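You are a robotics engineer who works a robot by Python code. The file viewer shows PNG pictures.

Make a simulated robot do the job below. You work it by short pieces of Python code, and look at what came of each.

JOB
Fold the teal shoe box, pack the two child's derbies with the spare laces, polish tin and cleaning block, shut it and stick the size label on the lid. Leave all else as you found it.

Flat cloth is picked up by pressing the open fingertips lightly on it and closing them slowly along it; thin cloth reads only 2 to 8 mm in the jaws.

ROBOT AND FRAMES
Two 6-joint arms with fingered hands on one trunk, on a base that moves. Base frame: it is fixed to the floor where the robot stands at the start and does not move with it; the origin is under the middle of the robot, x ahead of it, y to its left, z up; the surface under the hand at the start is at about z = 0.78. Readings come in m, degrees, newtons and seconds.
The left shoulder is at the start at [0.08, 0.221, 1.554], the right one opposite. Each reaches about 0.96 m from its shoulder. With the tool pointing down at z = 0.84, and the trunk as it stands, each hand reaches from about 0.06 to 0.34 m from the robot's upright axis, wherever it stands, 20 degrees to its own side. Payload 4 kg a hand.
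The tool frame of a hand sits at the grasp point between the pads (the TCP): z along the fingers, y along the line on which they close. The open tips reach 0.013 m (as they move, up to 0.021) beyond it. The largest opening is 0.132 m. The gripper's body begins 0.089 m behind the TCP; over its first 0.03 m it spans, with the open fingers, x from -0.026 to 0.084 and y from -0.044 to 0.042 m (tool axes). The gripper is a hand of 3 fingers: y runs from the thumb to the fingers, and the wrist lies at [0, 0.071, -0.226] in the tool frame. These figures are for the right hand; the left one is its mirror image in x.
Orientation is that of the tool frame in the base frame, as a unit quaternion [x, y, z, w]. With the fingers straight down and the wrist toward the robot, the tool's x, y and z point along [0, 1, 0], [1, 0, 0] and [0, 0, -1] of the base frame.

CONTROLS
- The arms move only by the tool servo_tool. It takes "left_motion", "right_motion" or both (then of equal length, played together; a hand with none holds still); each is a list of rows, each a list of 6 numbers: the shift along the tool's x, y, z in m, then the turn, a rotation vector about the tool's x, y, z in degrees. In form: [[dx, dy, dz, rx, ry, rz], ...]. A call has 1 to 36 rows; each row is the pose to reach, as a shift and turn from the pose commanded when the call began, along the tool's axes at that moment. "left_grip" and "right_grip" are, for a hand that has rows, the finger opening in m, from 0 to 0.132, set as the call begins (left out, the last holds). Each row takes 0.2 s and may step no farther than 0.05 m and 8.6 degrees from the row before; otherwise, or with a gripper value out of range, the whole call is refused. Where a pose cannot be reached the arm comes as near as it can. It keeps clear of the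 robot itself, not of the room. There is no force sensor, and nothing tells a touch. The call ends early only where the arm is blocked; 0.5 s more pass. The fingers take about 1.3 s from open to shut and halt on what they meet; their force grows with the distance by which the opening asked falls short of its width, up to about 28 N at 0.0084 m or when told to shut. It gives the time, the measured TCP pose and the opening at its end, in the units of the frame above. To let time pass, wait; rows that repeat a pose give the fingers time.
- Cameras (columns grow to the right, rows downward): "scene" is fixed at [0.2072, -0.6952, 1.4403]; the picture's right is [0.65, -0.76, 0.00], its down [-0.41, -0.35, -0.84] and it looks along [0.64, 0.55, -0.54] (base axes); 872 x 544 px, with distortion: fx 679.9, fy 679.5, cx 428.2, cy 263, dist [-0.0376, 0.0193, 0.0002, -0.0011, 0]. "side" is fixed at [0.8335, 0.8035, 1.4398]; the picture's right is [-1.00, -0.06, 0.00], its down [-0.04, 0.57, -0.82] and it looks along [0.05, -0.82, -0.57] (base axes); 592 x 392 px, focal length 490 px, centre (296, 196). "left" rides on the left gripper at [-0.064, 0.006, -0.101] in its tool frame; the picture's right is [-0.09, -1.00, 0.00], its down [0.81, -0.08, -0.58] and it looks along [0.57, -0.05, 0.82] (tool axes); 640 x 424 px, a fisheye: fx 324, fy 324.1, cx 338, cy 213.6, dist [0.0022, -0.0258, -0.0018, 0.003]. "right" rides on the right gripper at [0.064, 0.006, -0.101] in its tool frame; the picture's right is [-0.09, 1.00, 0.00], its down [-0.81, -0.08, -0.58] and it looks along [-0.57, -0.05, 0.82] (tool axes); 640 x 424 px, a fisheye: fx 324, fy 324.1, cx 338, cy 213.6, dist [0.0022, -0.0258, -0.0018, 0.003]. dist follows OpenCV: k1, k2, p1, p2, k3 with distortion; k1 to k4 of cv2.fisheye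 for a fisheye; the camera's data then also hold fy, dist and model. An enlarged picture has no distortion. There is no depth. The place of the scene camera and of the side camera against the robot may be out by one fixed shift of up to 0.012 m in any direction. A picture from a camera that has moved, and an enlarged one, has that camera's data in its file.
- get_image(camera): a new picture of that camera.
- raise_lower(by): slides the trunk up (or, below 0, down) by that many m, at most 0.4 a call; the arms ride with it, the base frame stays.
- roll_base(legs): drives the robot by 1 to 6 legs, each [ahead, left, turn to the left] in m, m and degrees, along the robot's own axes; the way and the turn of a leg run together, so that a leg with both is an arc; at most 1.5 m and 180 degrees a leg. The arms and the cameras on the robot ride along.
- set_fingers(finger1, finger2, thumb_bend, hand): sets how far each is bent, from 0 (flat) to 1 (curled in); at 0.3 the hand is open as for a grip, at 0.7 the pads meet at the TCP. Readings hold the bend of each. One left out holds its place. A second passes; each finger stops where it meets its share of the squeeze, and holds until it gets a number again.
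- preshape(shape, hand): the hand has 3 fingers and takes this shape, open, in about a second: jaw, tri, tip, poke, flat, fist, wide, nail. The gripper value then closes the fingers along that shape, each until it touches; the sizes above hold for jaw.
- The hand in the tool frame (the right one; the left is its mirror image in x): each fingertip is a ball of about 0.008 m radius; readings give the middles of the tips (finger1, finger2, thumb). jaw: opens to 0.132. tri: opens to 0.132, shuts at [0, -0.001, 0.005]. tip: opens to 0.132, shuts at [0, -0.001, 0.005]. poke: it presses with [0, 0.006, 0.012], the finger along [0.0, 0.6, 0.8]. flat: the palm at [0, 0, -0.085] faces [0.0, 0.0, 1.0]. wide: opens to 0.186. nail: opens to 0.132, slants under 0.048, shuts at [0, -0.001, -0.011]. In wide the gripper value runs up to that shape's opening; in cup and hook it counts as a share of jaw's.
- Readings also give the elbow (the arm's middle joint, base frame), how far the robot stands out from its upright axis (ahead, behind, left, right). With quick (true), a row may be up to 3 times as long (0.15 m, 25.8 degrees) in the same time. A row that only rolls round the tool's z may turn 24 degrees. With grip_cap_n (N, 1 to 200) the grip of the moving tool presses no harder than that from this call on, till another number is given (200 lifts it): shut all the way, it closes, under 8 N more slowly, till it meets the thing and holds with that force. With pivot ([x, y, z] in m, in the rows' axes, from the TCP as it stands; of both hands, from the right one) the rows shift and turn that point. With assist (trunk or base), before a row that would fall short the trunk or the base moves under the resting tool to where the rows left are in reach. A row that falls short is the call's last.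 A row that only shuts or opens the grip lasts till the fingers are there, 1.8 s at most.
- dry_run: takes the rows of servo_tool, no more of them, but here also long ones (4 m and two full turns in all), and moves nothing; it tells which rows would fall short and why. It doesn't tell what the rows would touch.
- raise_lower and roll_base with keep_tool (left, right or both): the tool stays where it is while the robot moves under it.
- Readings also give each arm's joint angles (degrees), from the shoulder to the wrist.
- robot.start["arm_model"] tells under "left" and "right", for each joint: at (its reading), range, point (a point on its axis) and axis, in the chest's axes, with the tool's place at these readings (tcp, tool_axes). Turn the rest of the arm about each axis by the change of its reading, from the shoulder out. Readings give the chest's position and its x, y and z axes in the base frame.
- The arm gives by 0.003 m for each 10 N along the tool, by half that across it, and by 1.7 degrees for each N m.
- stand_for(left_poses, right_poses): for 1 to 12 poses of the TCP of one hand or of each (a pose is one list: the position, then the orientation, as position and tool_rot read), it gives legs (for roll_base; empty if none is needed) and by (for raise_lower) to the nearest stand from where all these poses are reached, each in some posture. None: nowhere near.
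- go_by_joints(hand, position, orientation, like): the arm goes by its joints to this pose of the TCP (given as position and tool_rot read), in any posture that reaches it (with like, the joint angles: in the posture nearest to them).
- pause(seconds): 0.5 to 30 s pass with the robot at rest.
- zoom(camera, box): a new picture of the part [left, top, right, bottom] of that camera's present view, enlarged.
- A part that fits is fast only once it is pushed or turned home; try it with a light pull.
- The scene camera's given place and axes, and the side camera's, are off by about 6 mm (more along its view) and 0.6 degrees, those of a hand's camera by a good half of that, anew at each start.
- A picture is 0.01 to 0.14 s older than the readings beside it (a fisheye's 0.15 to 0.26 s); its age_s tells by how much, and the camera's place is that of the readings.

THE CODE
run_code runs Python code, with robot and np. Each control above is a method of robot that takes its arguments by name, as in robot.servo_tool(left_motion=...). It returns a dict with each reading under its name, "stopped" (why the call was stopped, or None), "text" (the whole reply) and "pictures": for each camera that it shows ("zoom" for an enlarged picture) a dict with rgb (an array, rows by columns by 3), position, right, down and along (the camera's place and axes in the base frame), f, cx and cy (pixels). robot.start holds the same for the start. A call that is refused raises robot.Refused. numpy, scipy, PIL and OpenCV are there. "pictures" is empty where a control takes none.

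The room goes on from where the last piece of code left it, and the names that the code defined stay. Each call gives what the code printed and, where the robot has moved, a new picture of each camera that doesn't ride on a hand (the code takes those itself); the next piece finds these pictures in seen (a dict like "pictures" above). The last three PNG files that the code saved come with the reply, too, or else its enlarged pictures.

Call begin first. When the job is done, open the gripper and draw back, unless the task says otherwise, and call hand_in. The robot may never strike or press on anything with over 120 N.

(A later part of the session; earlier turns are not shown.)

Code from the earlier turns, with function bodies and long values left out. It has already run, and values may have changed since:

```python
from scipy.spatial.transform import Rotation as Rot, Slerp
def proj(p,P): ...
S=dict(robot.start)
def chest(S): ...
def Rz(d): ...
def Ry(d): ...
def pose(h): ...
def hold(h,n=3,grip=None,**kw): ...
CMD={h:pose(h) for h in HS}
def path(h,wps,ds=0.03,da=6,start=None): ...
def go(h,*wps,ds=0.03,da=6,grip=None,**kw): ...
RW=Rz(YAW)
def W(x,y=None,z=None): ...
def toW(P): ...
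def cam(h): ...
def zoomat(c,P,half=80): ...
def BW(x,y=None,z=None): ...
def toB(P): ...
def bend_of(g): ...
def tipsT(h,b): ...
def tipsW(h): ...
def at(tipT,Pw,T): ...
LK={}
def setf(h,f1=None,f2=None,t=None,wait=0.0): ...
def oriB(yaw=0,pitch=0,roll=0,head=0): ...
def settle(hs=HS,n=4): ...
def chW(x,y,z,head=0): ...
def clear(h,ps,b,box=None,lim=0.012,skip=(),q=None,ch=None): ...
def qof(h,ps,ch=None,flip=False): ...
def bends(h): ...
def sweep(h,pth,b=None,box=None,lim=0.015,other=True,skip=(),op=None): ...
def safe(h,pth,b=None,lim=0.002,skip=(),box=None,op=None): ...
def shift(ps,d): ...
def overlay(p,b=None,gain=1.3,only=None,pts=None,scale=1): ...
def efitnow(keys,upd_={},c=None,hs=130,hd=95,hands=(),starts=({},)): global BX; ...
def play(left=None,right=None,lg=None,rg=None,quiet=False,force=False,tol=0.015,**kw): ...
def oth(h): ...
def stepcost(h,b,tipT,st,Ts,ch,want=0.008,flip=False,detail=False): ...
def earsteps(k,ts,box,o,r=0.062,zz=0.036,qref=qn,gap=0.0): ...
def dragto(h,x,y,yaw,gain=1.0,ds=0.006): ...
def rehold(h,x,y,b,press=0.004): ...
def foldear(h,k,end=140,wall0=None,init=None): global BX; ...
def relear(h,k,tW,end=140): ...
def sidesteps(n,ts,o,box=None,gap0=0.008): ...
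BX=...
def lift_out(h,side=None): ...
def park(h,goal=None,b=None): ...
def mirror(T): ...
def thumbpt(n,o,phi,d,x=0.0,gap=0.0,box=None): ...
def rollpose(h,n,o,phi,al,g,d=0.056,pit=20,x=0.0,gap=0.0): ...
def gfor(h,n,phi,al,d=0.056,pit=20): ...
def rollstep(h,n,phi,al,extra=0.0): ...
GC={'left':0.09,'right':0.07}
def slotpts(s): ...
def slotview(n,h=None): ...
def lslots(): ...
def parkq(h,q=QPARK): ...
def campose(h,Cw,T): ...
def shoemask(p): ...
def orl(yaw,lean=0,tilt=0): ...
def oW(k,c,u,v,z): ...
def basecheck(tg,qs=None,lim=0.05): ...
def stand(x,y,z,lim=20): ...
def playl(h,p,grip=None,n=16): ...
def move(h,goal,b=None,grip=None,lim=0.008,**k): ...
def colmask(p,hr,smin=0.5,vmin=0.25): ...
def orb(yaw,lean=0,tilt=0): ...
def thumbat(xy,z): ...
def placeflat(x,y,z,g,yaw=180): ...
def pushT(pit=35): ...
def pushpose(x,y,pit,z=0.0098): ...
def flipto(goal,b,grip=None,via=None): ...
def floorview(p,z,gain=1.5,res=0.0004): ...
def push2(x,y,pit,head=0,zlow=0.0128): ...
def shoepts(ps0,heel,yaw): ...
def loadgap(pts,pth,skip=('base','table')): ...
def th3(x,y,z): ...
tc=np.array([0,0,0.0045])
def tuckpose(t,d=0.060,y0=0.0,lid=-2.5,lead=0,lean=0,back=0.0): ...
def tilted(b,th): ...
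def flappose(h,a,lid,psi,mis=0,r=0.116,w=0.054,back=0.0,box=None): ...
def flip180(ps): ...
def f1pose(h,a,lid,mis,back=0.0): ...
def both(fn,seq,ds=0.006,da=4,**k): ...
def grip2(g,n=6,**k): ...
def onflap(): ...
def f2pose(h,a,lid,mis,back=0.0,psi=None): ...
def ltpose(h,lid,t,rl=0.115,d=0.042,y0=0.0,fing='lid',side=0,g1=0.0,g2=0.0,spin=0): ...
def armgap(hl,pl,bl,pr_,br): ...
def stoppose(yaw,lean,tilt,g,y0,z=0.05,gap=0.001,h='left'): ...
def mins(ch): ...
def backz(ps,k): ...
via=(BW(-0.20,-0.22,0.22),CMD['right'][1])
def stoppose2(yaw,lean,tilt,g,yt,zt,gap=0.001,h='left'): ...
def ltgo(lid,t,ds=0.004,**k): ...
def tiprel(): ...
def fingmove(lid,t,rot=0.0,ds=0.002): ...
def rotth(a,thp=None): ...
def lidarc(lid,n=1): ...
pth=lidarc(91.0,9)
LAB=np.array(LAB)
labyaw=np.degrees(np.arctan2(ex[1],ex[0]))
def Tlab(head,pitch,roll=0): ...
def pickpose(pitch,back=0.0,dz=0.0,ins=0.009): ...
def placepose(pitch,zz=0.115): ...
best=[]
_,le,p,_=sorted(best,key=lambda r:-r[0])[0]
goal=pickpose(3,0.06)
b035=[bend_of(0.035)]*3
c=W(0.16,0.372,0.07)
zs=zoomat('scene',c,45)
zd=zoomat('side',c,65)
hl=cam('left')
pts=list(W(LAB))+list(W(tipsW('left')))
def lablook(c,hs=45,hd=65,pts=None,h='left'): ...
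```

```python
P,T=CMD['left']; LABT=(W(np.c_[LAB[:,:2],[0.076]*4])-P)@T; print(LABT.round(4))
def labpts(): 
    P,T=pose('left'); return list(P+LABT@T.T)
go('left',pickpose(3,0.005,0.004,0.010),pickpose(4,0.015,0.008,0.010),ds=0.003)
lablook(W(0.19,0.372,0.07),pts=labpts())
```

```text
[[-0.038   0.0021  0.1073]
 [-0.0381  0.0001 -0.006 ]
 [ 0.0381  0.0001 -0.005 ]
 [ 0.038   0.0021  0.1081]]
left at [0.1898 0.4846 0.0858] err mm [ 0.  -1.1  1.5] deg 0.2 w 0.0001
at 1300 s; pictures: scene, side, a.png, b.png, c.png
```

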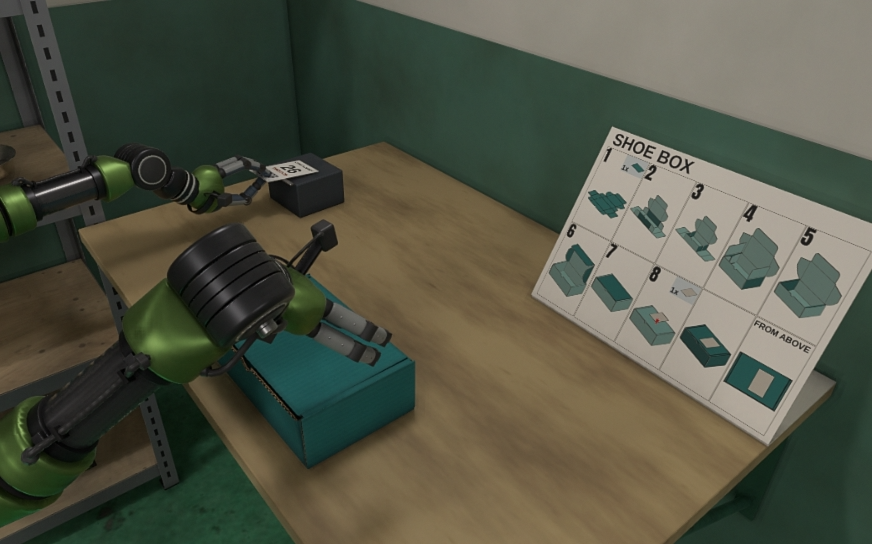

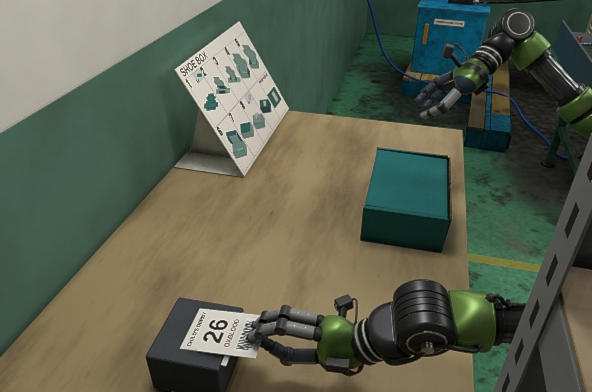

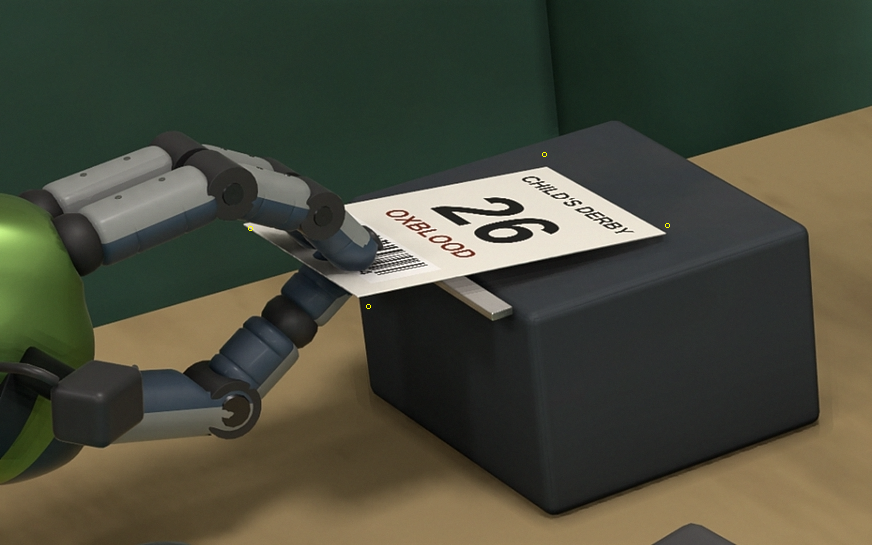

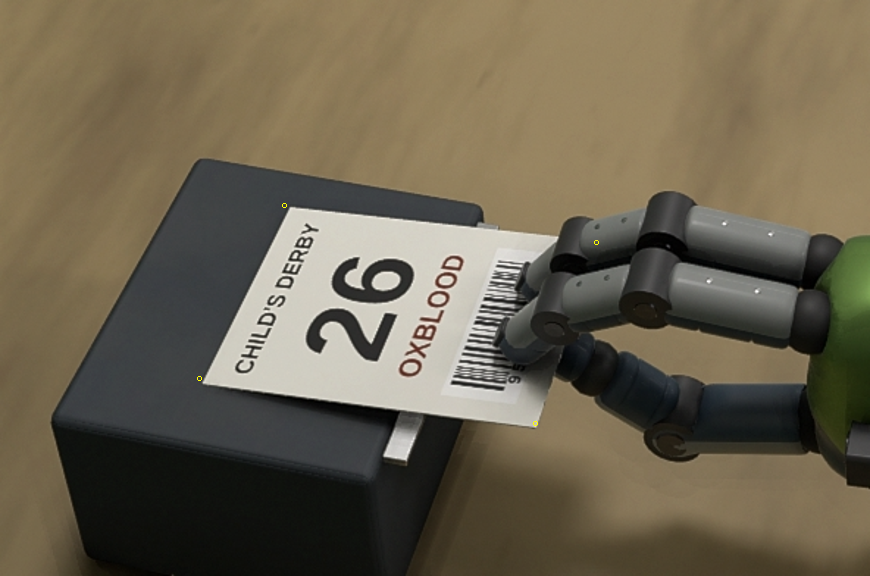

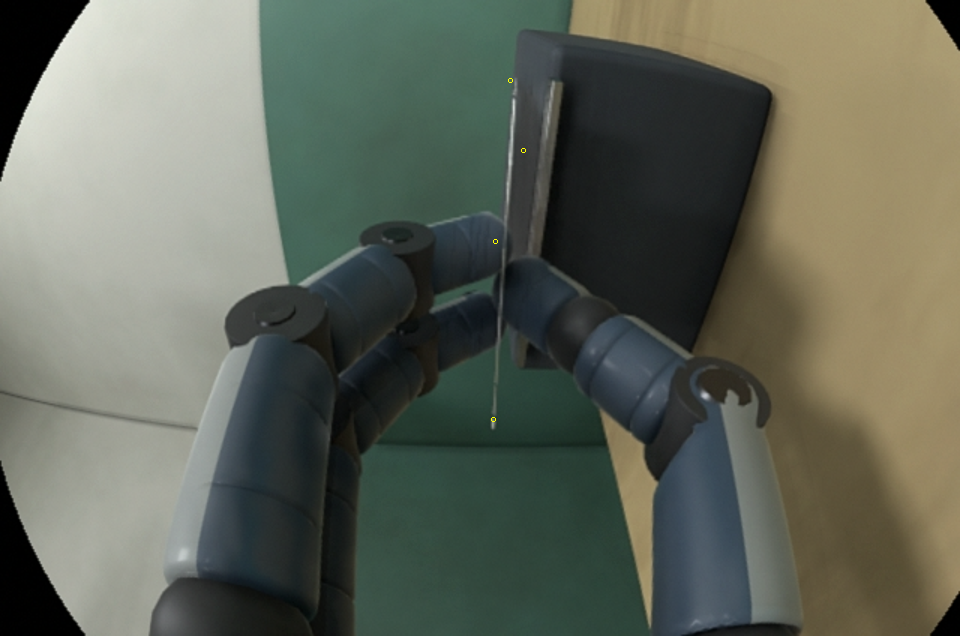

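```python
go('left',pickpose(4,0.022,0.025,0.010),pickpose(4,0.05,0.05,0.010),ds=0.006)
lablook(W(0.16,0.372,0.11),hs=50,hd=70,pts=labpts())
```

```text
left at [0.1554 0.4846 0.1264] err mm [0.5 0.5 0.1] deg 0.2 w 0.0001
at 1303 s; pictures: scene, side, a.png, b.png, c.png
```

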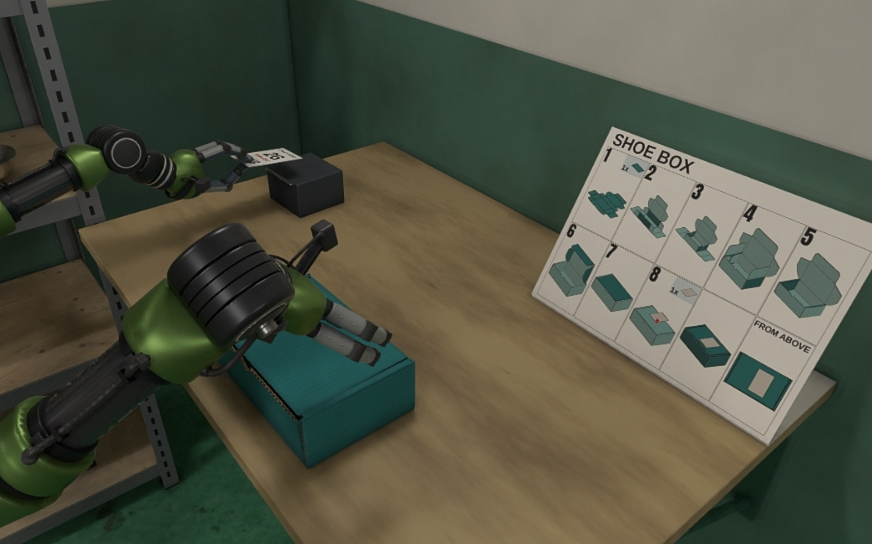

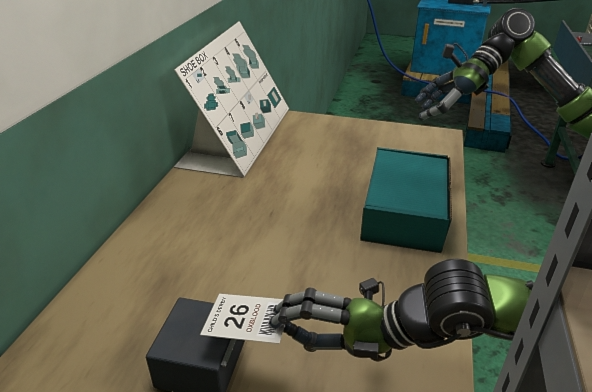

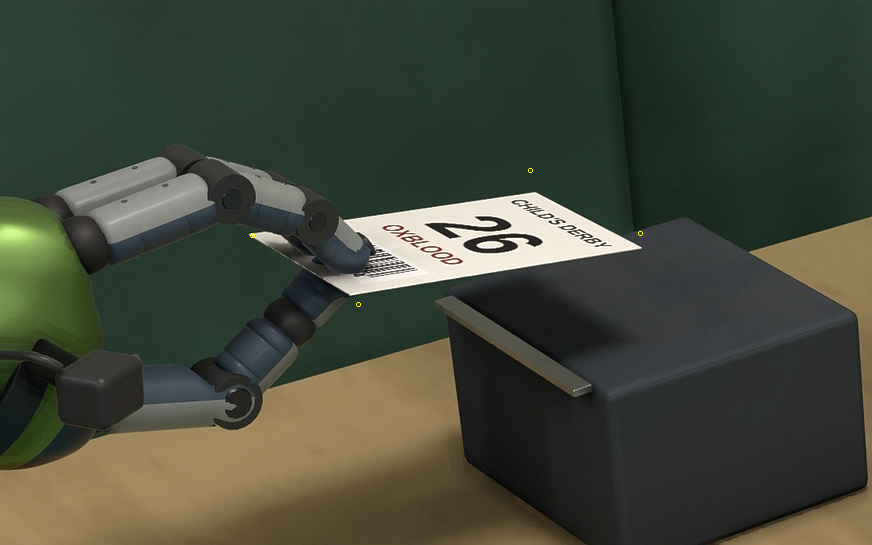

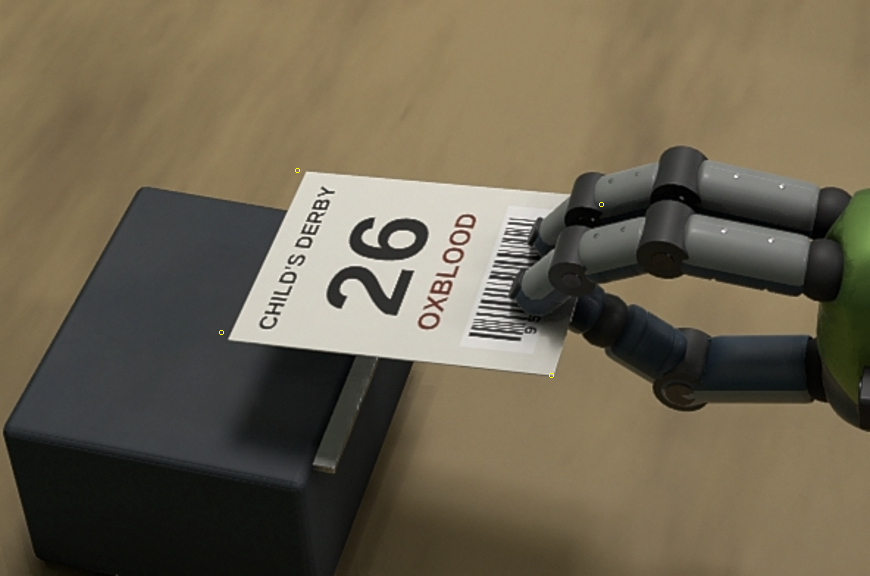

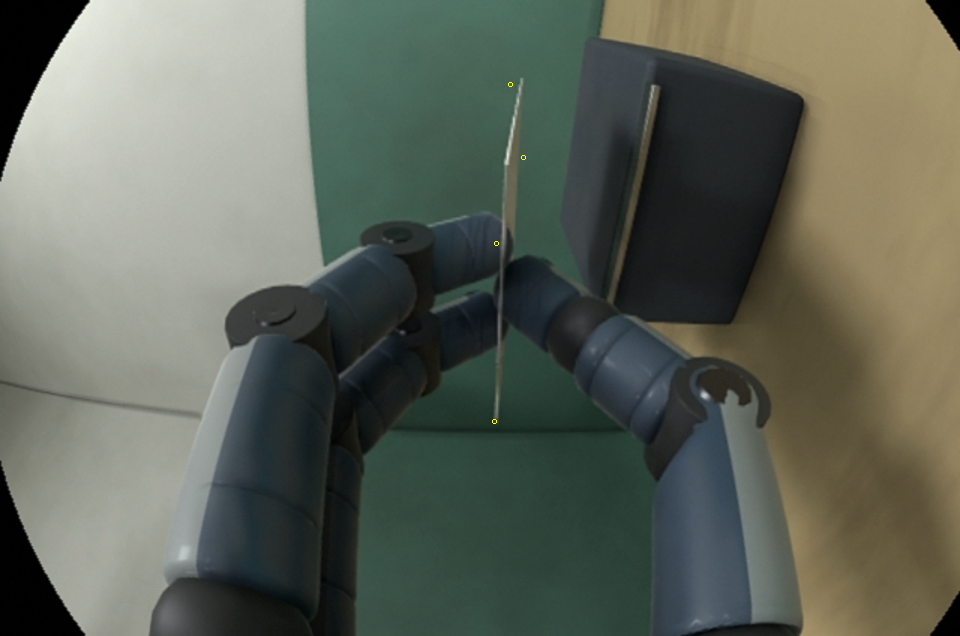

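```python
from scipy.optimize import least_squares
LW,LL=0.0762,0.1132
LC=np.array([[LL/2,-LW/2,0],[-LL/2,-LW/2,0],[-LL/2,LW/2,0],[LL/2,LW/2,0]])
def fitlab(obs,c0,R0,flatz=None):
    "obs: list of (picture,scale,{corner:(u,v)}); returns centre, rotation (base frame)"
    def f(x):
        R=Rot.from_rotvec(x[3:]).as_matrix()@R0; Q=c0+x[:3]+LC@R.T; r=[]
        for p,s,d in obs:
            for i,uv in d.items(): r+=list((proj(p,Q[i])-((np.array(uv)+0.5)/s-0.5))/p['f']*np.linalg.norm(Q[i]-p['position'])*1000)
        return np.array(r)
    o=least_squares(f,np.zeros(6),x_scale=[.001]*3+[.01]*3); print('res mm',o.fun.round(1))
    return c0+o.x[:3],Rot.from_rotvec(o.x[3:]).as_matrix()@R0
P,T=pose('left')
c,R=fitlab([(LK['scene'],1,{0:(642,248),1:(351,295),2:(250,234),3:(537,192)}),(LK['side'],1.47,{0:(306,172),3:(229,340),2:(552,375)}),(LK['left'],1.5,{0:(522,78),1:(506,162),2:(496,421)})],np.mean(labpts(),0),RW@Rz(labyaw))
LABT=(c+LC@R.T-P)@T; print(LABT.round(4)); RLT=T.T@R; cLT=(c-P)@T; print(RLT.round(3),cLT)
bL=bends('left')
for pitch in(15,20,25,30,35,40):
    for zz in np.arange(0.1,0.14,0.001):
        ps=at(tc,BW(-0.046,-0.02,zz),Tlab(BX['yaw'],pitch)); cl=clear('left',ps,bL,lim=0.004)
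        if not cl: print(pitch,round(zz,3),'tilt %.1f'%np.degrees(np.arcsin((zz-0.0855)/0.103)),clear('left',ps,bL,lim=0.008),round(qof('left',ps)[1])); break
```

```text
res mm [-0.   0.1  0.5  0.1  0.7  0.1 -0.5  0.1  0.4  0.   0.  -0.1 -0.3  0.4 -0.2 -0.1 -0.1 -0.1 -0.5  0.6]
[[-0.0416 -0.002   0.1054]
 [-0.0375  0.0036 -0.0076]
 [ 0.0386  0.0003 -0.0051]
 [ 0.0345 -0.0053  0.1079]]
[[-0.036  0.999  0.041]
 [-0.05  -0.043  0.998]
 [ 0.998  0.034  0.051]] [-0.0015 -0.0009  0.0502]
15 0.12 tilt 19.6 {'F': (4, 'th.2'), 'lid': (7, 'th.2'), 'tuck': (7, 'th.2')} 23
20 0.115 tilt 16.6 {'F': (4, 'th.2'), 'lid': (6, 'th.2'), 'tuck': (7, 'th.2')} 29
25 0.111 tilt 14.3 {'F': (5, 'th.2'), 'lid': (5, 'th.2'), 'tuck': (6, 'th.2')} 25
30 0.107 tilt 12.0 {'F': (5, 'th.2'), 'lid': (5, 'th.2'), 'tuck': (6, 'th.2')} 21
35 0.104 tilt 10.3 {'F': (6, 'th.2'), 'lid': (5, 'th.2'), 'tuck': (6, 'th.2')} 17
40 0.102 tilt 9.2 {'F': (7, 'th.2'), 'lid': (5, 'th.3tip'), 'tuck': (7, 'th.2')} 14
at 1303 s; pictures: none, as the robot has not moved
```

```python
ZL=0.0853
def labpose(tilt,dz=0.0,extra=0.0,dx=0.0,dy=0.0,dyaw=0.0):
    "hand pose for the label hinged about its far edge; extra = hand pitched more than the label"
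    Rl=RW@Rz(BX['yaw']+dyaw)@Ry(tilt); far=BW(-0.0005+LL/2+dx,-0.020+dy,ZL+dz); c=far-Rl[:,0]*LL/2
    T=Rl@RLT.T; P=c-T@cLT
    if extra: 
        pin=P+T@tc; T=Rot.from_rotvec(Rl[:,1]*np.radians(extra)).as_matrix()@T; P=pin-T@tc
    return P,T
gR=(BW(0.06,-0.20,0.17),orb(-90,-25,20)); print(qof('right',gR),(RW.T@gR[1][:,2]).round(2))
gL=labpose(20,0.015); print(qof('left',gL),toB(gL[0]))
move('right',gR,grip=0.02,lim=0.015,want=0.025); GC['right']=0.02
via=(W(0.02,0.20,0.16),Tlab(2,12)); via2=labpose(20,0.045); print(qof('left',via)[1],qof('left',via2)[1])
pth=path('left',[via,via2,gL],0.02,4); w=safe('left',pth,lim=0.010)
print(min(toW(p[0]+LABT@p[1].T)[:,2].min() for p in pth))
play(left=pth); settle('left',2)
lablook(BW(0,-0.02,0.10),hs=70,hd=45,pts=labpts())
LK['right']=cam('right'); overlay(LK['right'],gain=1.1,only=[],scale=1.5,pts=labpts()).save('c.png')
```

```text
(array([  20.6602,   70.2437,    0.    ,   12.1012,   54.4414, -117.1721,   93.0068]), np.float64(-48.34267121720167)) [-0.4   0.33 -0.85]
(array([-50.4956,  25.0126,  -0.    ,  81.289 , -27.5158, -87.466 ,  48.6794]), np.float64(27.533957487668246)) [-0.0448 -0.0202  0.1353]
Traceback (most recent call last):
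  File "code227", line 11, in <module>
    move('right',gR,grip=0.02,lim=0.015,want=0.025); GC['right']=0.02
    ~~~~^^^^^^^^^^^^^^^^^^^^^^^^^^^^^^^^^^^^^^^^^^^
  File "code131", line 5, in move
    b=b or bends(h); p=transit(h,goal,b,iters=14,**k); safe(h,p,b,lim=lim); playl(h,p,grip)
                       ~~~~~~~^^^^^^^^^^^^^^^^^^^^^^^
  File "code58", line 14, in transit
    if m<0: raise Halt('goal out of reach %s'%qb.round())
            ^^^^^^^^^^^^^^^^^^^^^^^^^^^^^^^^^^^^^^^^^^^^^
Halt: goal out of reach [  21.   70.    0.   12.   54. -117.   93.]
at 1303 s; pictures: none, as the robot has not moved
```

```python
ch=chest(S); b02=[bend_of(0.02)]*3
pl=[labpose(20),labpose(13,0,17)]; print([ (round(qof('left',p)[1]),clear('left',p,bL,lim=0.008)) for p in pl])
def pinpose(T,X,Y,z,b=b02,tip=None):
    tt=tipsT('right',b); zz=(tt@T.T)[:,2]; j=int(zz.argmin()) if tip is None else tip
    return at(tt[j],BW(X,Y,z+0.0083),T)
for yaw in(-70,-90,-110):
  for le in(15,25,35):
    for ti in(0,15,30):
        T=orb(yaw,le,ti); ps=pinpose(T,0.044,-0.02,ZL+0.002); q,m=qof('right',ps); tp=toB(ps[0]+tipsT('right',b02)@T.T)
        if m>8: print(yaw,le,ti,round(m),round(qof('right',shift(ps,[0,0,0.05]))[1]),(RW.T@T[:,2]).round(2),(np.array(tp)*1000).round().tolist(),[armgap('left',p,bL,ps,b02) for p in pl])
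```

```text
[(30, {'F': (3, 'th.1'), 'lid': (5, 'th.2'), 'tuck': (6, 'th.2')}), (22, {'F': (2, 'th.2'), 'lid': (2, 'th.2'), 'tuck': (3, 'th.2')})]
-70 15 0 8 4 [ 0.24  0.09 -0.97] [[66.0, -12.0, 102.0], [44.0, -20.0, 96.0], [42.0, 19.0, 100.0]] [-69, -61]
-70 25 0 13 8 [ 0.39  0.15 -0.91] [[64.0, -13.0, 106.0], [44.0, -20.0, 96.0], [41.0, 19.0, 102.0]] [-57, -45]
-70 35 0 18 14 [ 0.54  0.21 -0.82] [[62.0, -13.0, 109.0], [44.0, -20.0, 96.0], [40.0, 18.0, 103.0]] [-38, -33]
-70 35 15 11 8 [ 0.42  0.44 -0.79] [[62.0, -13.0, 109.0], [44.0, -20.0, 96.0], [35.0, 15.0, 111.0]] [-17, -6]
-90 15 0 20 15 [ 0.26  0.   -0.97] [[67.0, -20.0, 102.0], [44.0, -20.0, 96.0], [55.0, 17.0, 100.0]] [-69, -67]
-90 15 15 19 15 [ 0.24  0.26 -0.93] [[67.0, -20.0, 102.0], [44.0, -20.0, 96.0], [53.0, 16.0, 109.0]] [-39, -33]
-90 15 30 16 14 [ 0.21  0.5  -0.84] [[67.0, -20.0, 102.0], [44.0, -20.0, 96.0], [51.0, 12.0, 118.0]] [-22, -4]
-90 25 0 26 21 [ 0.42  0.01 -0.91] [[66.0, -20.0, 106.0], [44.0, -20.0, 96.0], [54.0, 17.0, 102.0]] [-66, -55]
-90 25 15 23 19 [ 0.4   0.27 -0.88] [[66.0, -20.0, 106.0], [44.0, -20.0, 96.0], [50.0, 16.0, 110.0]] [-35, -20]
-90 25 30 18 16 [ 0.36  0.51 -0.78] [[66.0, -20.0, 106.0], [44.0, -20.0, 96.0], [47.0, 12.0, 118.0]] [-5, 5]
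-90 35 0 33 28 [ 0.57  0.01 -0.82] [[64.0, -20.0, 109.0], [44.0, -20.0, 96.0], [53.0, 17.0, 103.0]] [-63, -55]
-90 35 15 28 24 [ 0.55  0.27 -0.79] [[64.0, -20.0, 109.0], [44.0, -20.0, 96.0], [48.0, 16.0, 111.0]] [-21, -17]
-90 35 30 20 18 [ 0.49  0.51 -0.71] [[64.0, -20.0, 109.0], [44.0, -20.0, 96.0], [43.0, 12.0, 118.0]] [2, 10]
-110 15 0 31 25 [ 0.24 -0.08 -0.97] [[66.0, -28.0, 102.0], [44.0, -20.0, 96.0], [67.0, 11.0, 100.0]] [-83, -68]
-110 15 15 33 28 [ 0.32  0.16 -0.93] [[66.0, -28.0, 102.0], [44.0, -20.0, 96.0], [65.0, 10.0, 109.0]] [-48, -31]
-110 15 30 33 30 [ 0.37  0.4  -0.84] [[66.0, -28.0, 102.0], [44.0, -20.0, 96.0], [61.0, 8.0, 118.0]] [-13, 3]
-110 25 0 38 31 [ 0.4  -0.14 -0.91] [[64.0, -27.0, 106.0], [44.0, -20.0, 96.0], [67.0, 11.0, 102.0]] [-69, -74]
-110 25 15 38 33 [ 0.47  0.11 -0.88] [[64.0, -27.0, 106.0], [44.0, -20.0, 96.0], [62.0, 11.0, 110.0]] [-43, -42]
-110 25 30 36 33 [ 0.51  0.35 -0.78] [[64.0, -27.0, 106.0], [44.0, -20.0, 96.0], [57.0, 9.0, 118.0]] [-7, -1]
-110 35 0 46 39 [ 0.54 -0.19 -0.82] [[62.0, -27.0, 109.0], [44.0, -20.0, 96.0], [65.0, 12.0, 103.0]] [-84, -67]
-110 35 15 45 39 [ 0.61  0.07 -0.79] [[62.0, -27.0, 109.0], [44.0, -20.0, 96.0], [60.0, 12.0, 111.0]] [-53, -38]
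-110 35 30 40 37 [ 0.63  0.31 -0.71] [[62.0, -27.0, 109.0], [44.0, -20.0, 96.0], [54.0, 10.0, 118.0]] [-14, -13]
at 1303 s; pictures: none, as the robot has not moved
```

```python
def scan(chs):
    global ch
    for cs in chs:
        ch=chW(*cs); ml=min(qof('left',p,ch)[1] for p in pl+[shift(pl[1],[-0.05,0,0.0])]); res=[]
        for yaw in(-75,-90,-105):
          for le in(5,15,25):
            for ti in(25,35,45,55):
                T=orb(yaw,le,ti); ps=pinpose(T,0.044,-0.025,ZL+0.002); m=min(qof('right',p,ch)[1] for p in(ps,shift(ps,[0,0,0.05])))
                gp=min(armgap('left',p,bL,ps,b02) for p in pl); cl=clear('right',ps,b02,lim=0.012,skip=('lid',))
                res.append((min(m,gp/2.5),yaw,le,ti,round(m),gp,cl))
        res.sort(key=lambda r:-r[0]); print(cs,'left',round(ml),res[:2])
    ch=chest(S)
scan([tuple(toW(S['chest position']).round(3)),(-0.68,-0.05,0.56),(-0.70,-0.12,0.58),(-0.70,-0.2,0.58),(-0.66,-0.25,0.6),(-0.72,-0.25,0.58)])
```

```text
(np.float64(-0.681), np.float64(0.04), np.float64(0.532)) left 18 [(10.4, -105, 25, 55, 20, 26, {}), (7.6, -105, 25, 45, 25, 19, {})]
(-0.68, -0.05, 0.56) left 0 [(19.6, -105, 5, 55, 25, 49, {'B': (11, 'f1.3tip')}), (19.2, -105, 15, 55, 29, 48, {})]
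(-0.7, -0.12, 0.58) left 2 [(20.8, -105, 5, 45, 23, 52, {'B': (11, 'f1.3tip')}), (np.float64(20.33244651878711), -90, 15, 35, 20, 51, {})]
(-0.7, -0.2, 0.58) left 11 [(20.0, -105, 5, 25, 27, 50, {'B': (11, 'f1.3tip')}), (19.6, -105, 5, 35, 25, 49, {'B': (11, 'f1.3tip')})]
(-0.66, -0.25, 0.6) left 14 [(20.8, -90, 25, 45, 22, 52, {}), (20.8, -105, 5, 45, 28, 52, {'B': (11, 'f1.3tip')})]
(-0.72, -0.25, 0.58) left 16 [(np.float64(13.515735394155683), -105, 15, 45, 14, 39, {}), (13.2, -105, 15, 35, 21, 33, {})]
at 1303 s; pictures: none, as the robot has not moved
```

```python
scan([(-0.68,-0.23,0.59)])
stand(-0.68,-0.23,0.59); ch=chest(S)
print(toW(pose('left')[0]),toB(pose('right')[0]))
gL=labpose(20,0.015); via2=labpose(20,0.045); print(qof('left',via2)[1],qof('left',gL)[1])
pth=path('left',[via2,gL],0.02,4); w=safe('left',pth,lim=0.010)
print(min(toW(p[0]+LABT@p[1].T)[:,2].min() for p in pth))
play(left=pth); settle('left',2)
efitnow(['x','y','yaw'],c=BW(0,0,0.06),hs=100,hd=65,hands=('right',)); print(BX['x'],BX['y'],BX['yaw'])
lablook(BW(0,-0.02,0.10),hs=60,hd=40,pts=labpts())
```

```text
(-0.68, -0.23, 0.59) left 12 [(20.8, -105, 5, 45, 24, 52, {'B': (11, 'f1.3tip')}), (20.4, -90, 15, 35, 20, 51, {})]
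basecheck {}
trunk None [-0.6817  0.0403  0.5869]
basecheck {}
roll None [-0.68   -0.2357  0.5887] [-0.0152, -0.0937, -11.3]
[0.1147 0.1013 0.1853] [-0.0136 -0.4151  0.247 ]
14.989617245147832 15.999813114494296
sweep left n 18 mg 15 {}
0.10029999999999997
left at [-0.0469 -0.0208  0.1342] err mm [-2.1 -0.6 -1.1] deg 0.4 w 0.0001
settle {'left': [-1.5, 1.2, -1.7]}
efit {'x': -0.0312, 'y': -0.1182, 'yaw': 1.0} score 361
-0.03125 -0.11825 0.9500000000000001
at 1313 s; pictures: scene, side, a.png, b.png, c.png
```

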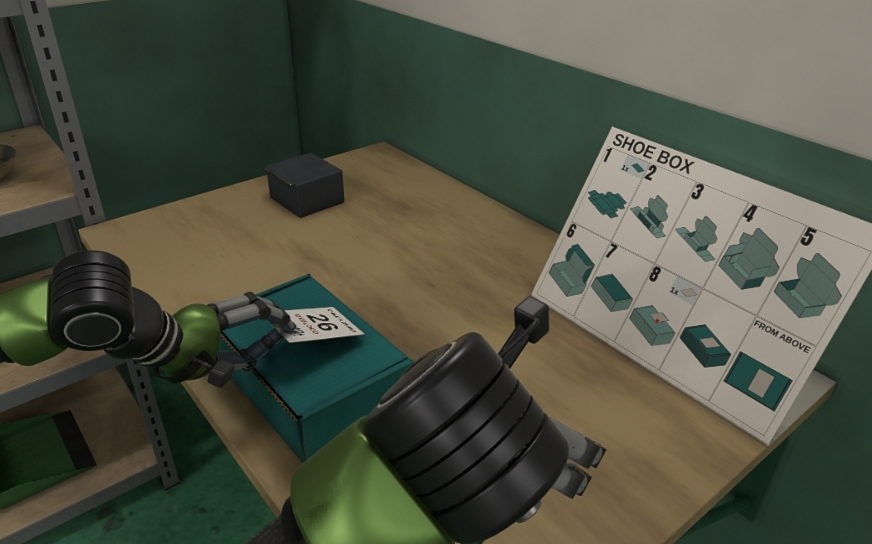

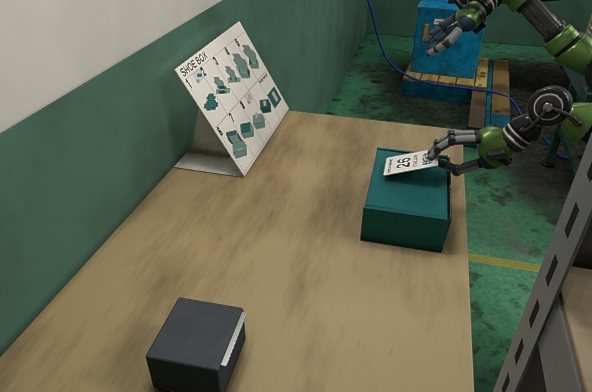

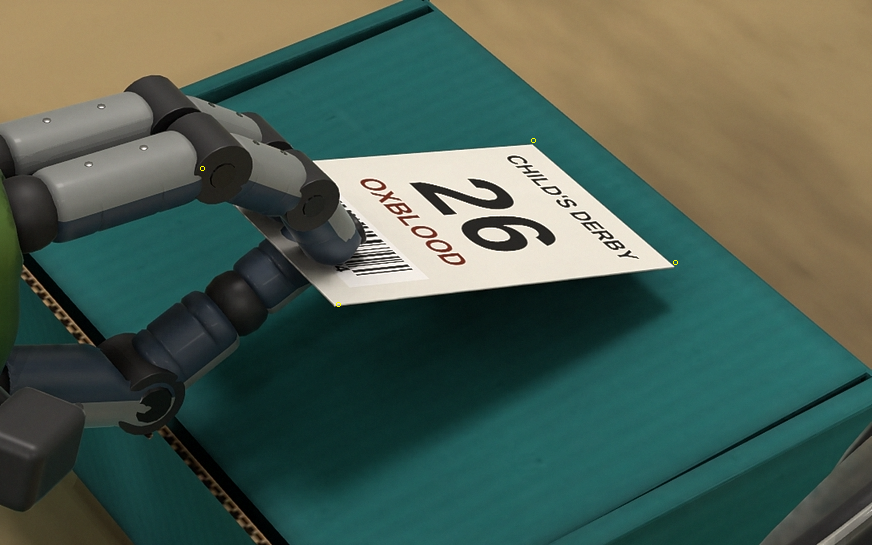

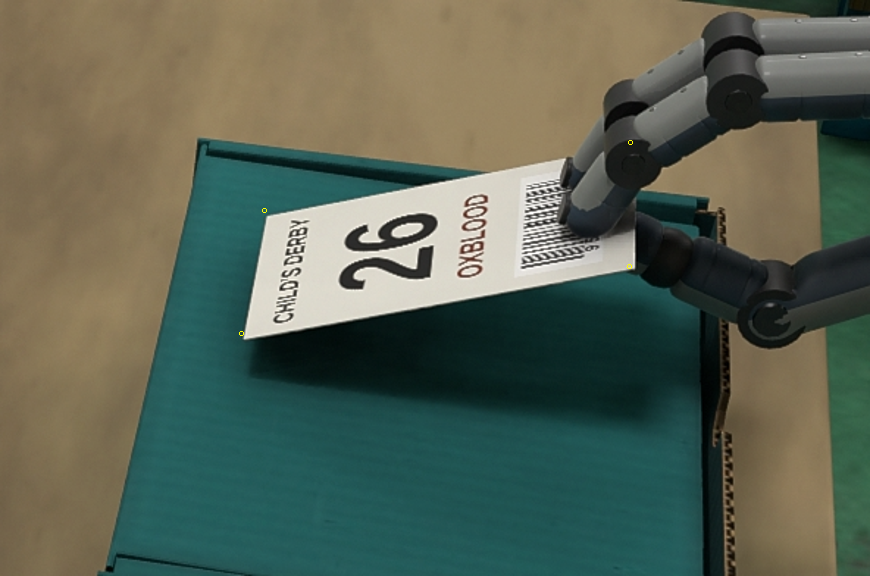

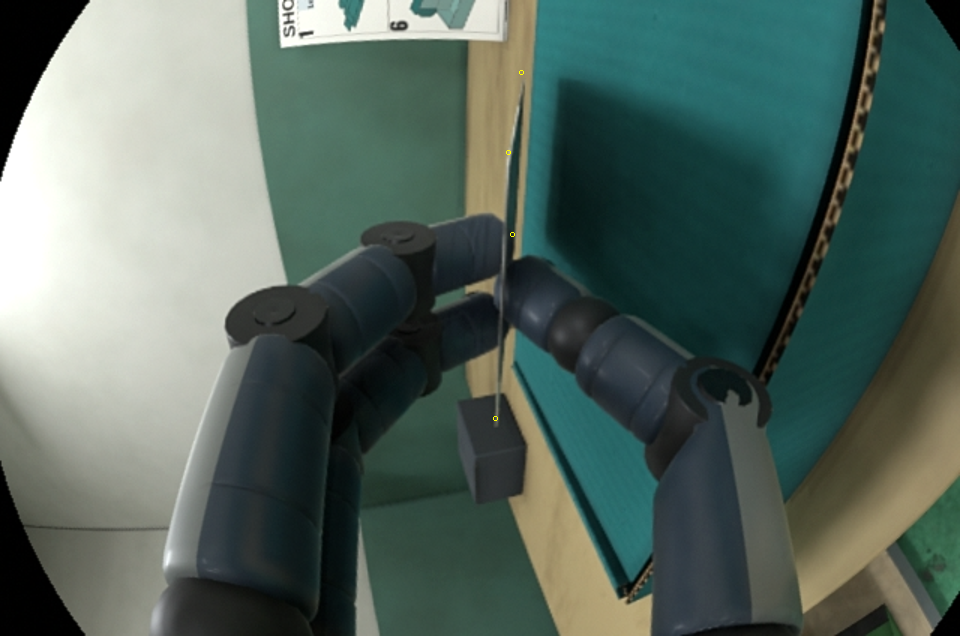

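```python
P,T=pose('left')
c,R=fitlab([(LK['scene'],1,{0:(674,266),1:(335,306),3:(533,145)}),(LK['side'],1.47,{0:(267,215),3:(245,339),2:(635,270)})],np.mean(labpts(),0),RW@Rz(BX['yaw'])@Ry(20))
print((np.array(toB(c+LC@R.T))*1000).round(1)); print((np.array(toB(np.array(labpts())))*1000).round(1))
LABT=(c+LC@R.T-P)@T; RLT=T.T@R; cLT=(c-P)@T; print(RLT.round(3),cLT)
TP=orb(-90,15,35)
gR=pinpose(TP,0.045,-0.022,ZL+0.050); print(qof('right',gR)[1])
move('right',gR,b02,grip=0.02,lim=0.015,want=0.025); GC['right']=0.02; settle('right',2)
lablook(BW(0,-0.02,0.10),hs=60,hd=40,pts=labpts(),h='right')
```

```text
res mm [-0.3  0.1  0.2  0.2 -0.9  0.2  0.1 -0.4 -0.1 -0.2 -0.9  0. ]
[[ 55.3 -58.   99.4]
 [-50.9 -58.4 138.6]
 [-51.2  17.8 138.3]
 [ 55.   18.2  99.2]]
[[ 56.3 -58.2 100.3]
 [-50.1 -58.6 139.1]
 [-50.3  17.6 139.4]
 [ 56.1  18.  100.6]]
[[-0.037  0.998  0.048]
 [-0.053 -0.05   0.997]
 [ 0.998  0.034  0.055]] [-0.0014 -0.0021  0.0495]
31.90241332189124
sweep right n 15 mg 18 {}
right at [ 0.0507 -0.0091  0.1616] err mm [-2.2  0.9  0.9] deg 0.4 w 0.0202
settle {'right': [-1.2, 2.1, 1.6]}
at 1318 s; pictures: scene, side, a.png, b.png, c.png
```

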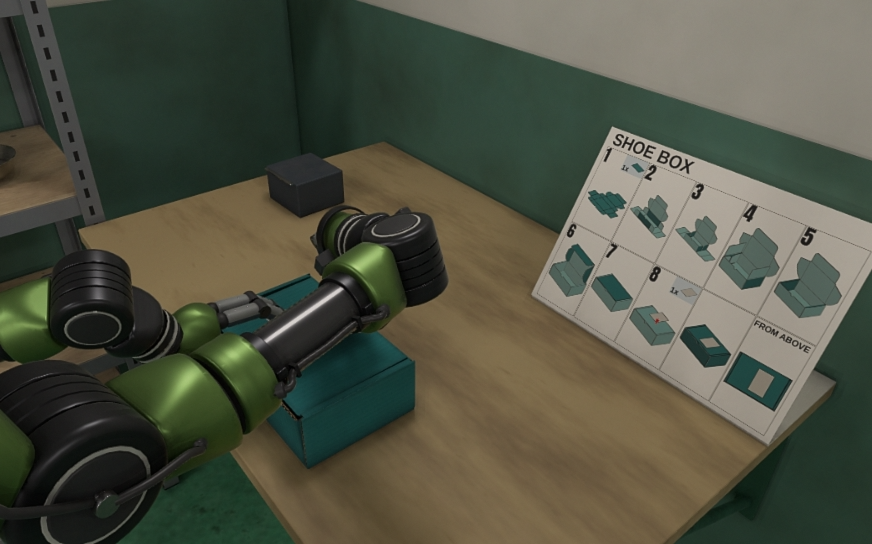

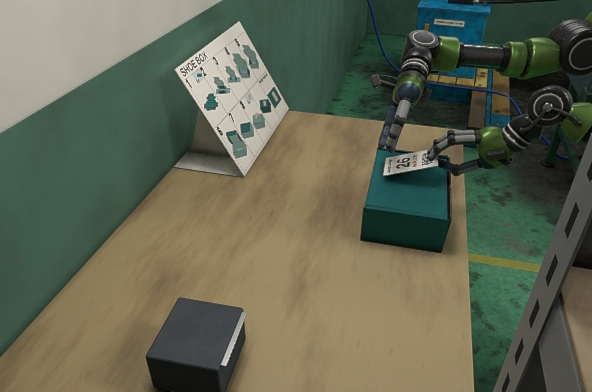

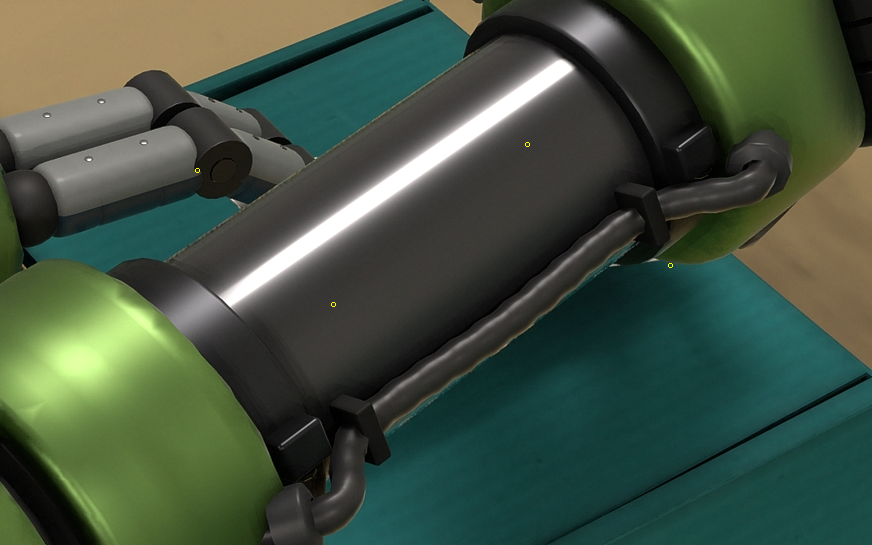

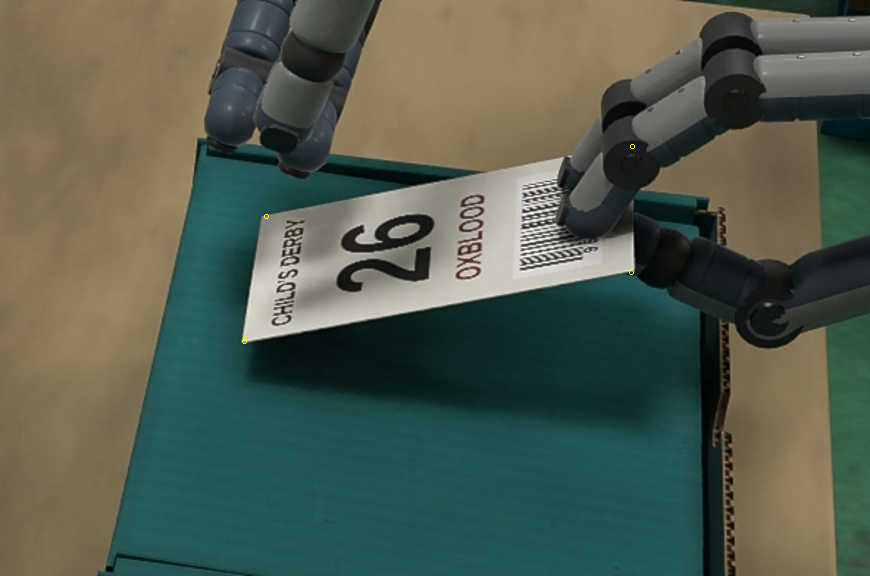

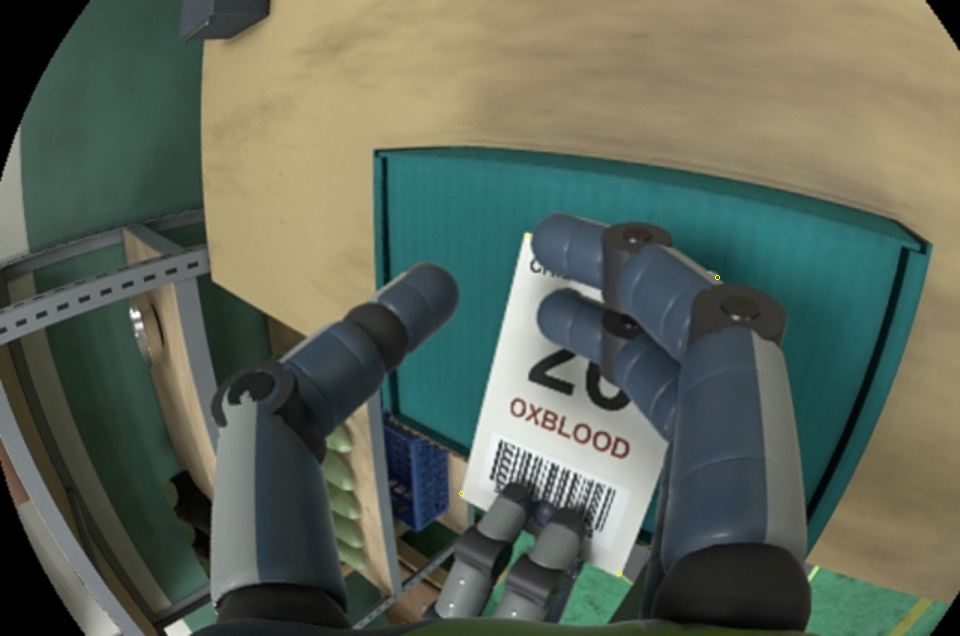

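```python
print(clear('right',pinpose(TP,0.045,-0.022,ZL+0.002),b02,lim=0.012))
pth=path('left',[labpose(20,0.004),labpose(19,0.0,3),labpose(16,-0.0005,10),labpose(14,-0.0005,17)],0.003,2.5)
w=sweep('left',pth,lim=0.006); print(qof('left',pth[-1])[1])
play(left=pth)
lablook(BW(0,-0.02,0.10),hs=60,hd=40,pts=[BW(x,y,ZL) for x in(-0.057,0.056) for y in(-0.058,0.018)],h='right')
overlay(cam('left'),gain=1.1,only=[],scale=1.5).save('a.png')
```

```text
{'lid': (2, 'f2.3tip')}
sweep left n 10 mg 14 {'F': (3, 'th.2', 7), 'lid': (4, 'th.2', 7), 'tuck': (5, 'th.2', 7)}
14.033891041096428
left at [-0.0468 -0.0193  0.1118] err mm [-0.2  1.2  0.6] deg 0.5 w 0.0001
at 1321 s; pictures: scene, side, b.png, c.png, a.png
```

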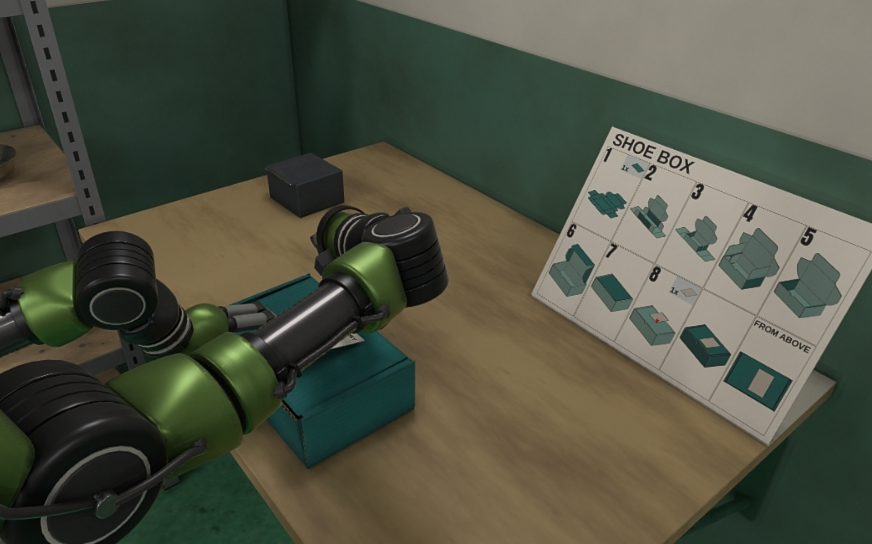

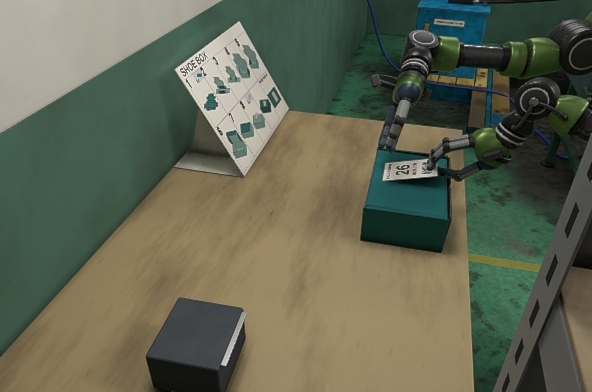

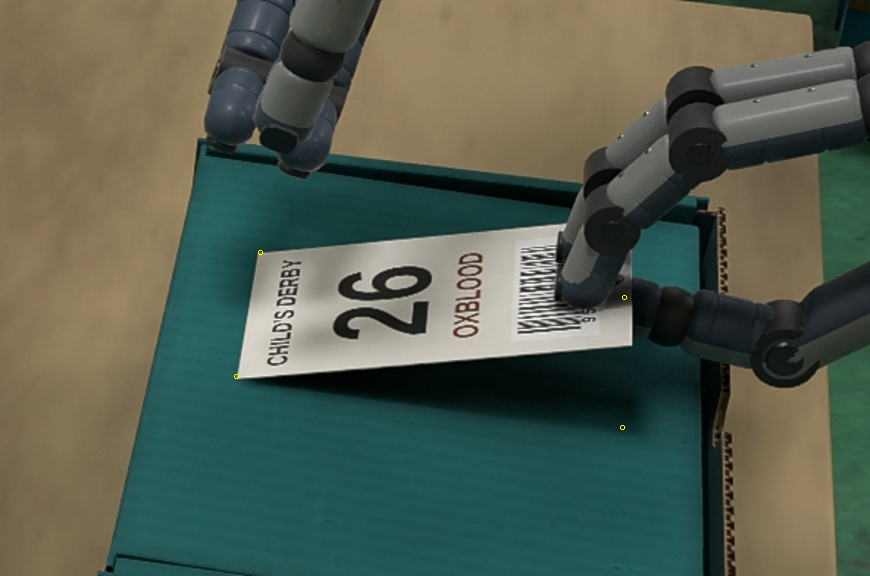

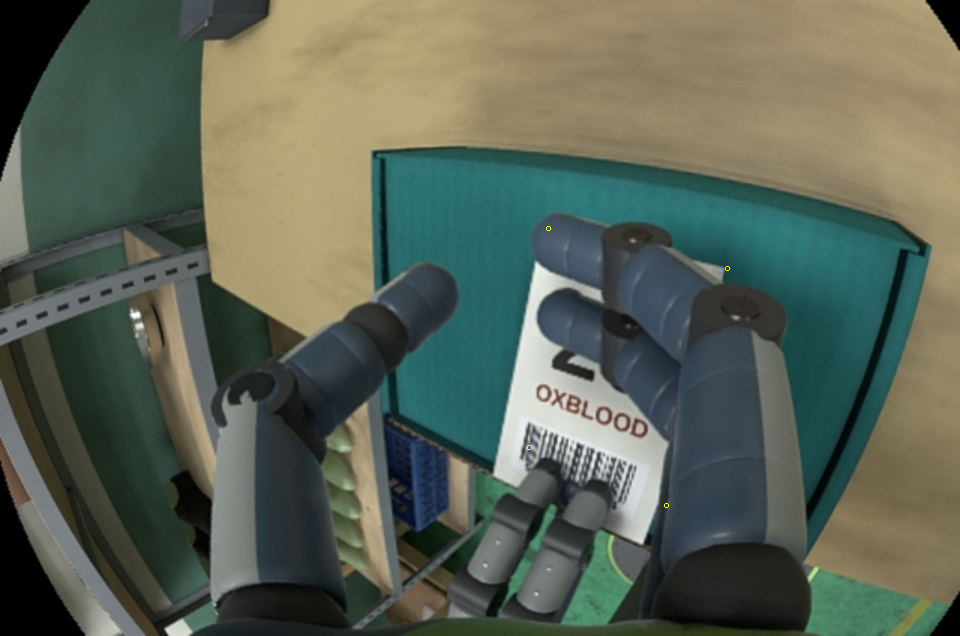

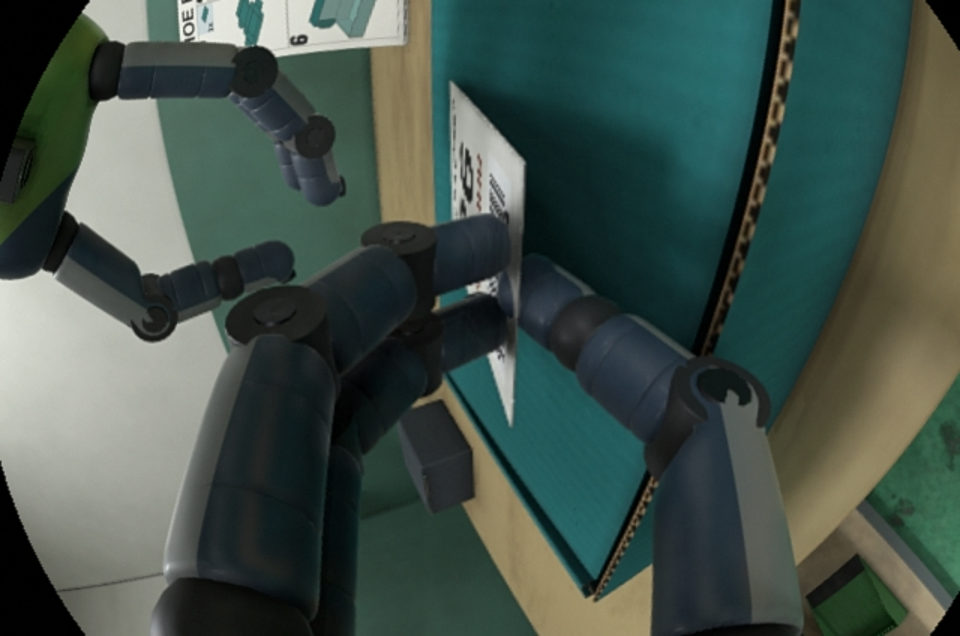

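```python
go('right',pinpose(TP,0.044,-0.021,ZL+0.012),ds=0.012)
go('right',pinpose(TP,0.044,-0.021,ZL+0.0025),ds=0.003)
TG=[BW(x,y,ZL) for x in(-0.057,0.056) for y in(-0.058,0.018)]
z1=zoomat('side',BW(0,-0.02,0.10),40)
setf('left',0.55,0.55,None); print(bends('left'))
z2=zoomat('side',BW(0,-0.02,0.10),40)
overlay(z1,gain=1.2,only=[],scale=1.47,pts=TG).save('a.png'); overlay(z2,gain=1.2,only=[],scale=1.47,pts=TG).save('b.png'); overlay(cam('left'),gain=1.1,only=[],scale=1.5,pts=TG).save('c.png')
```

```text
right at [ 0.0525 -0.0089  0.122 ] err mm [ 0.6  0.2 -0.7] deg 0.3 w 0.0202
right at [ 0.0538 -0.0092  0.113 ] err mm [ 1.9 -0.1 -0.2] deg 0.2 w 0.0201
(0.56, 0.56, 0.71)
at 1325 s; pictures: scene, side, a.png, b.png, c.png
```

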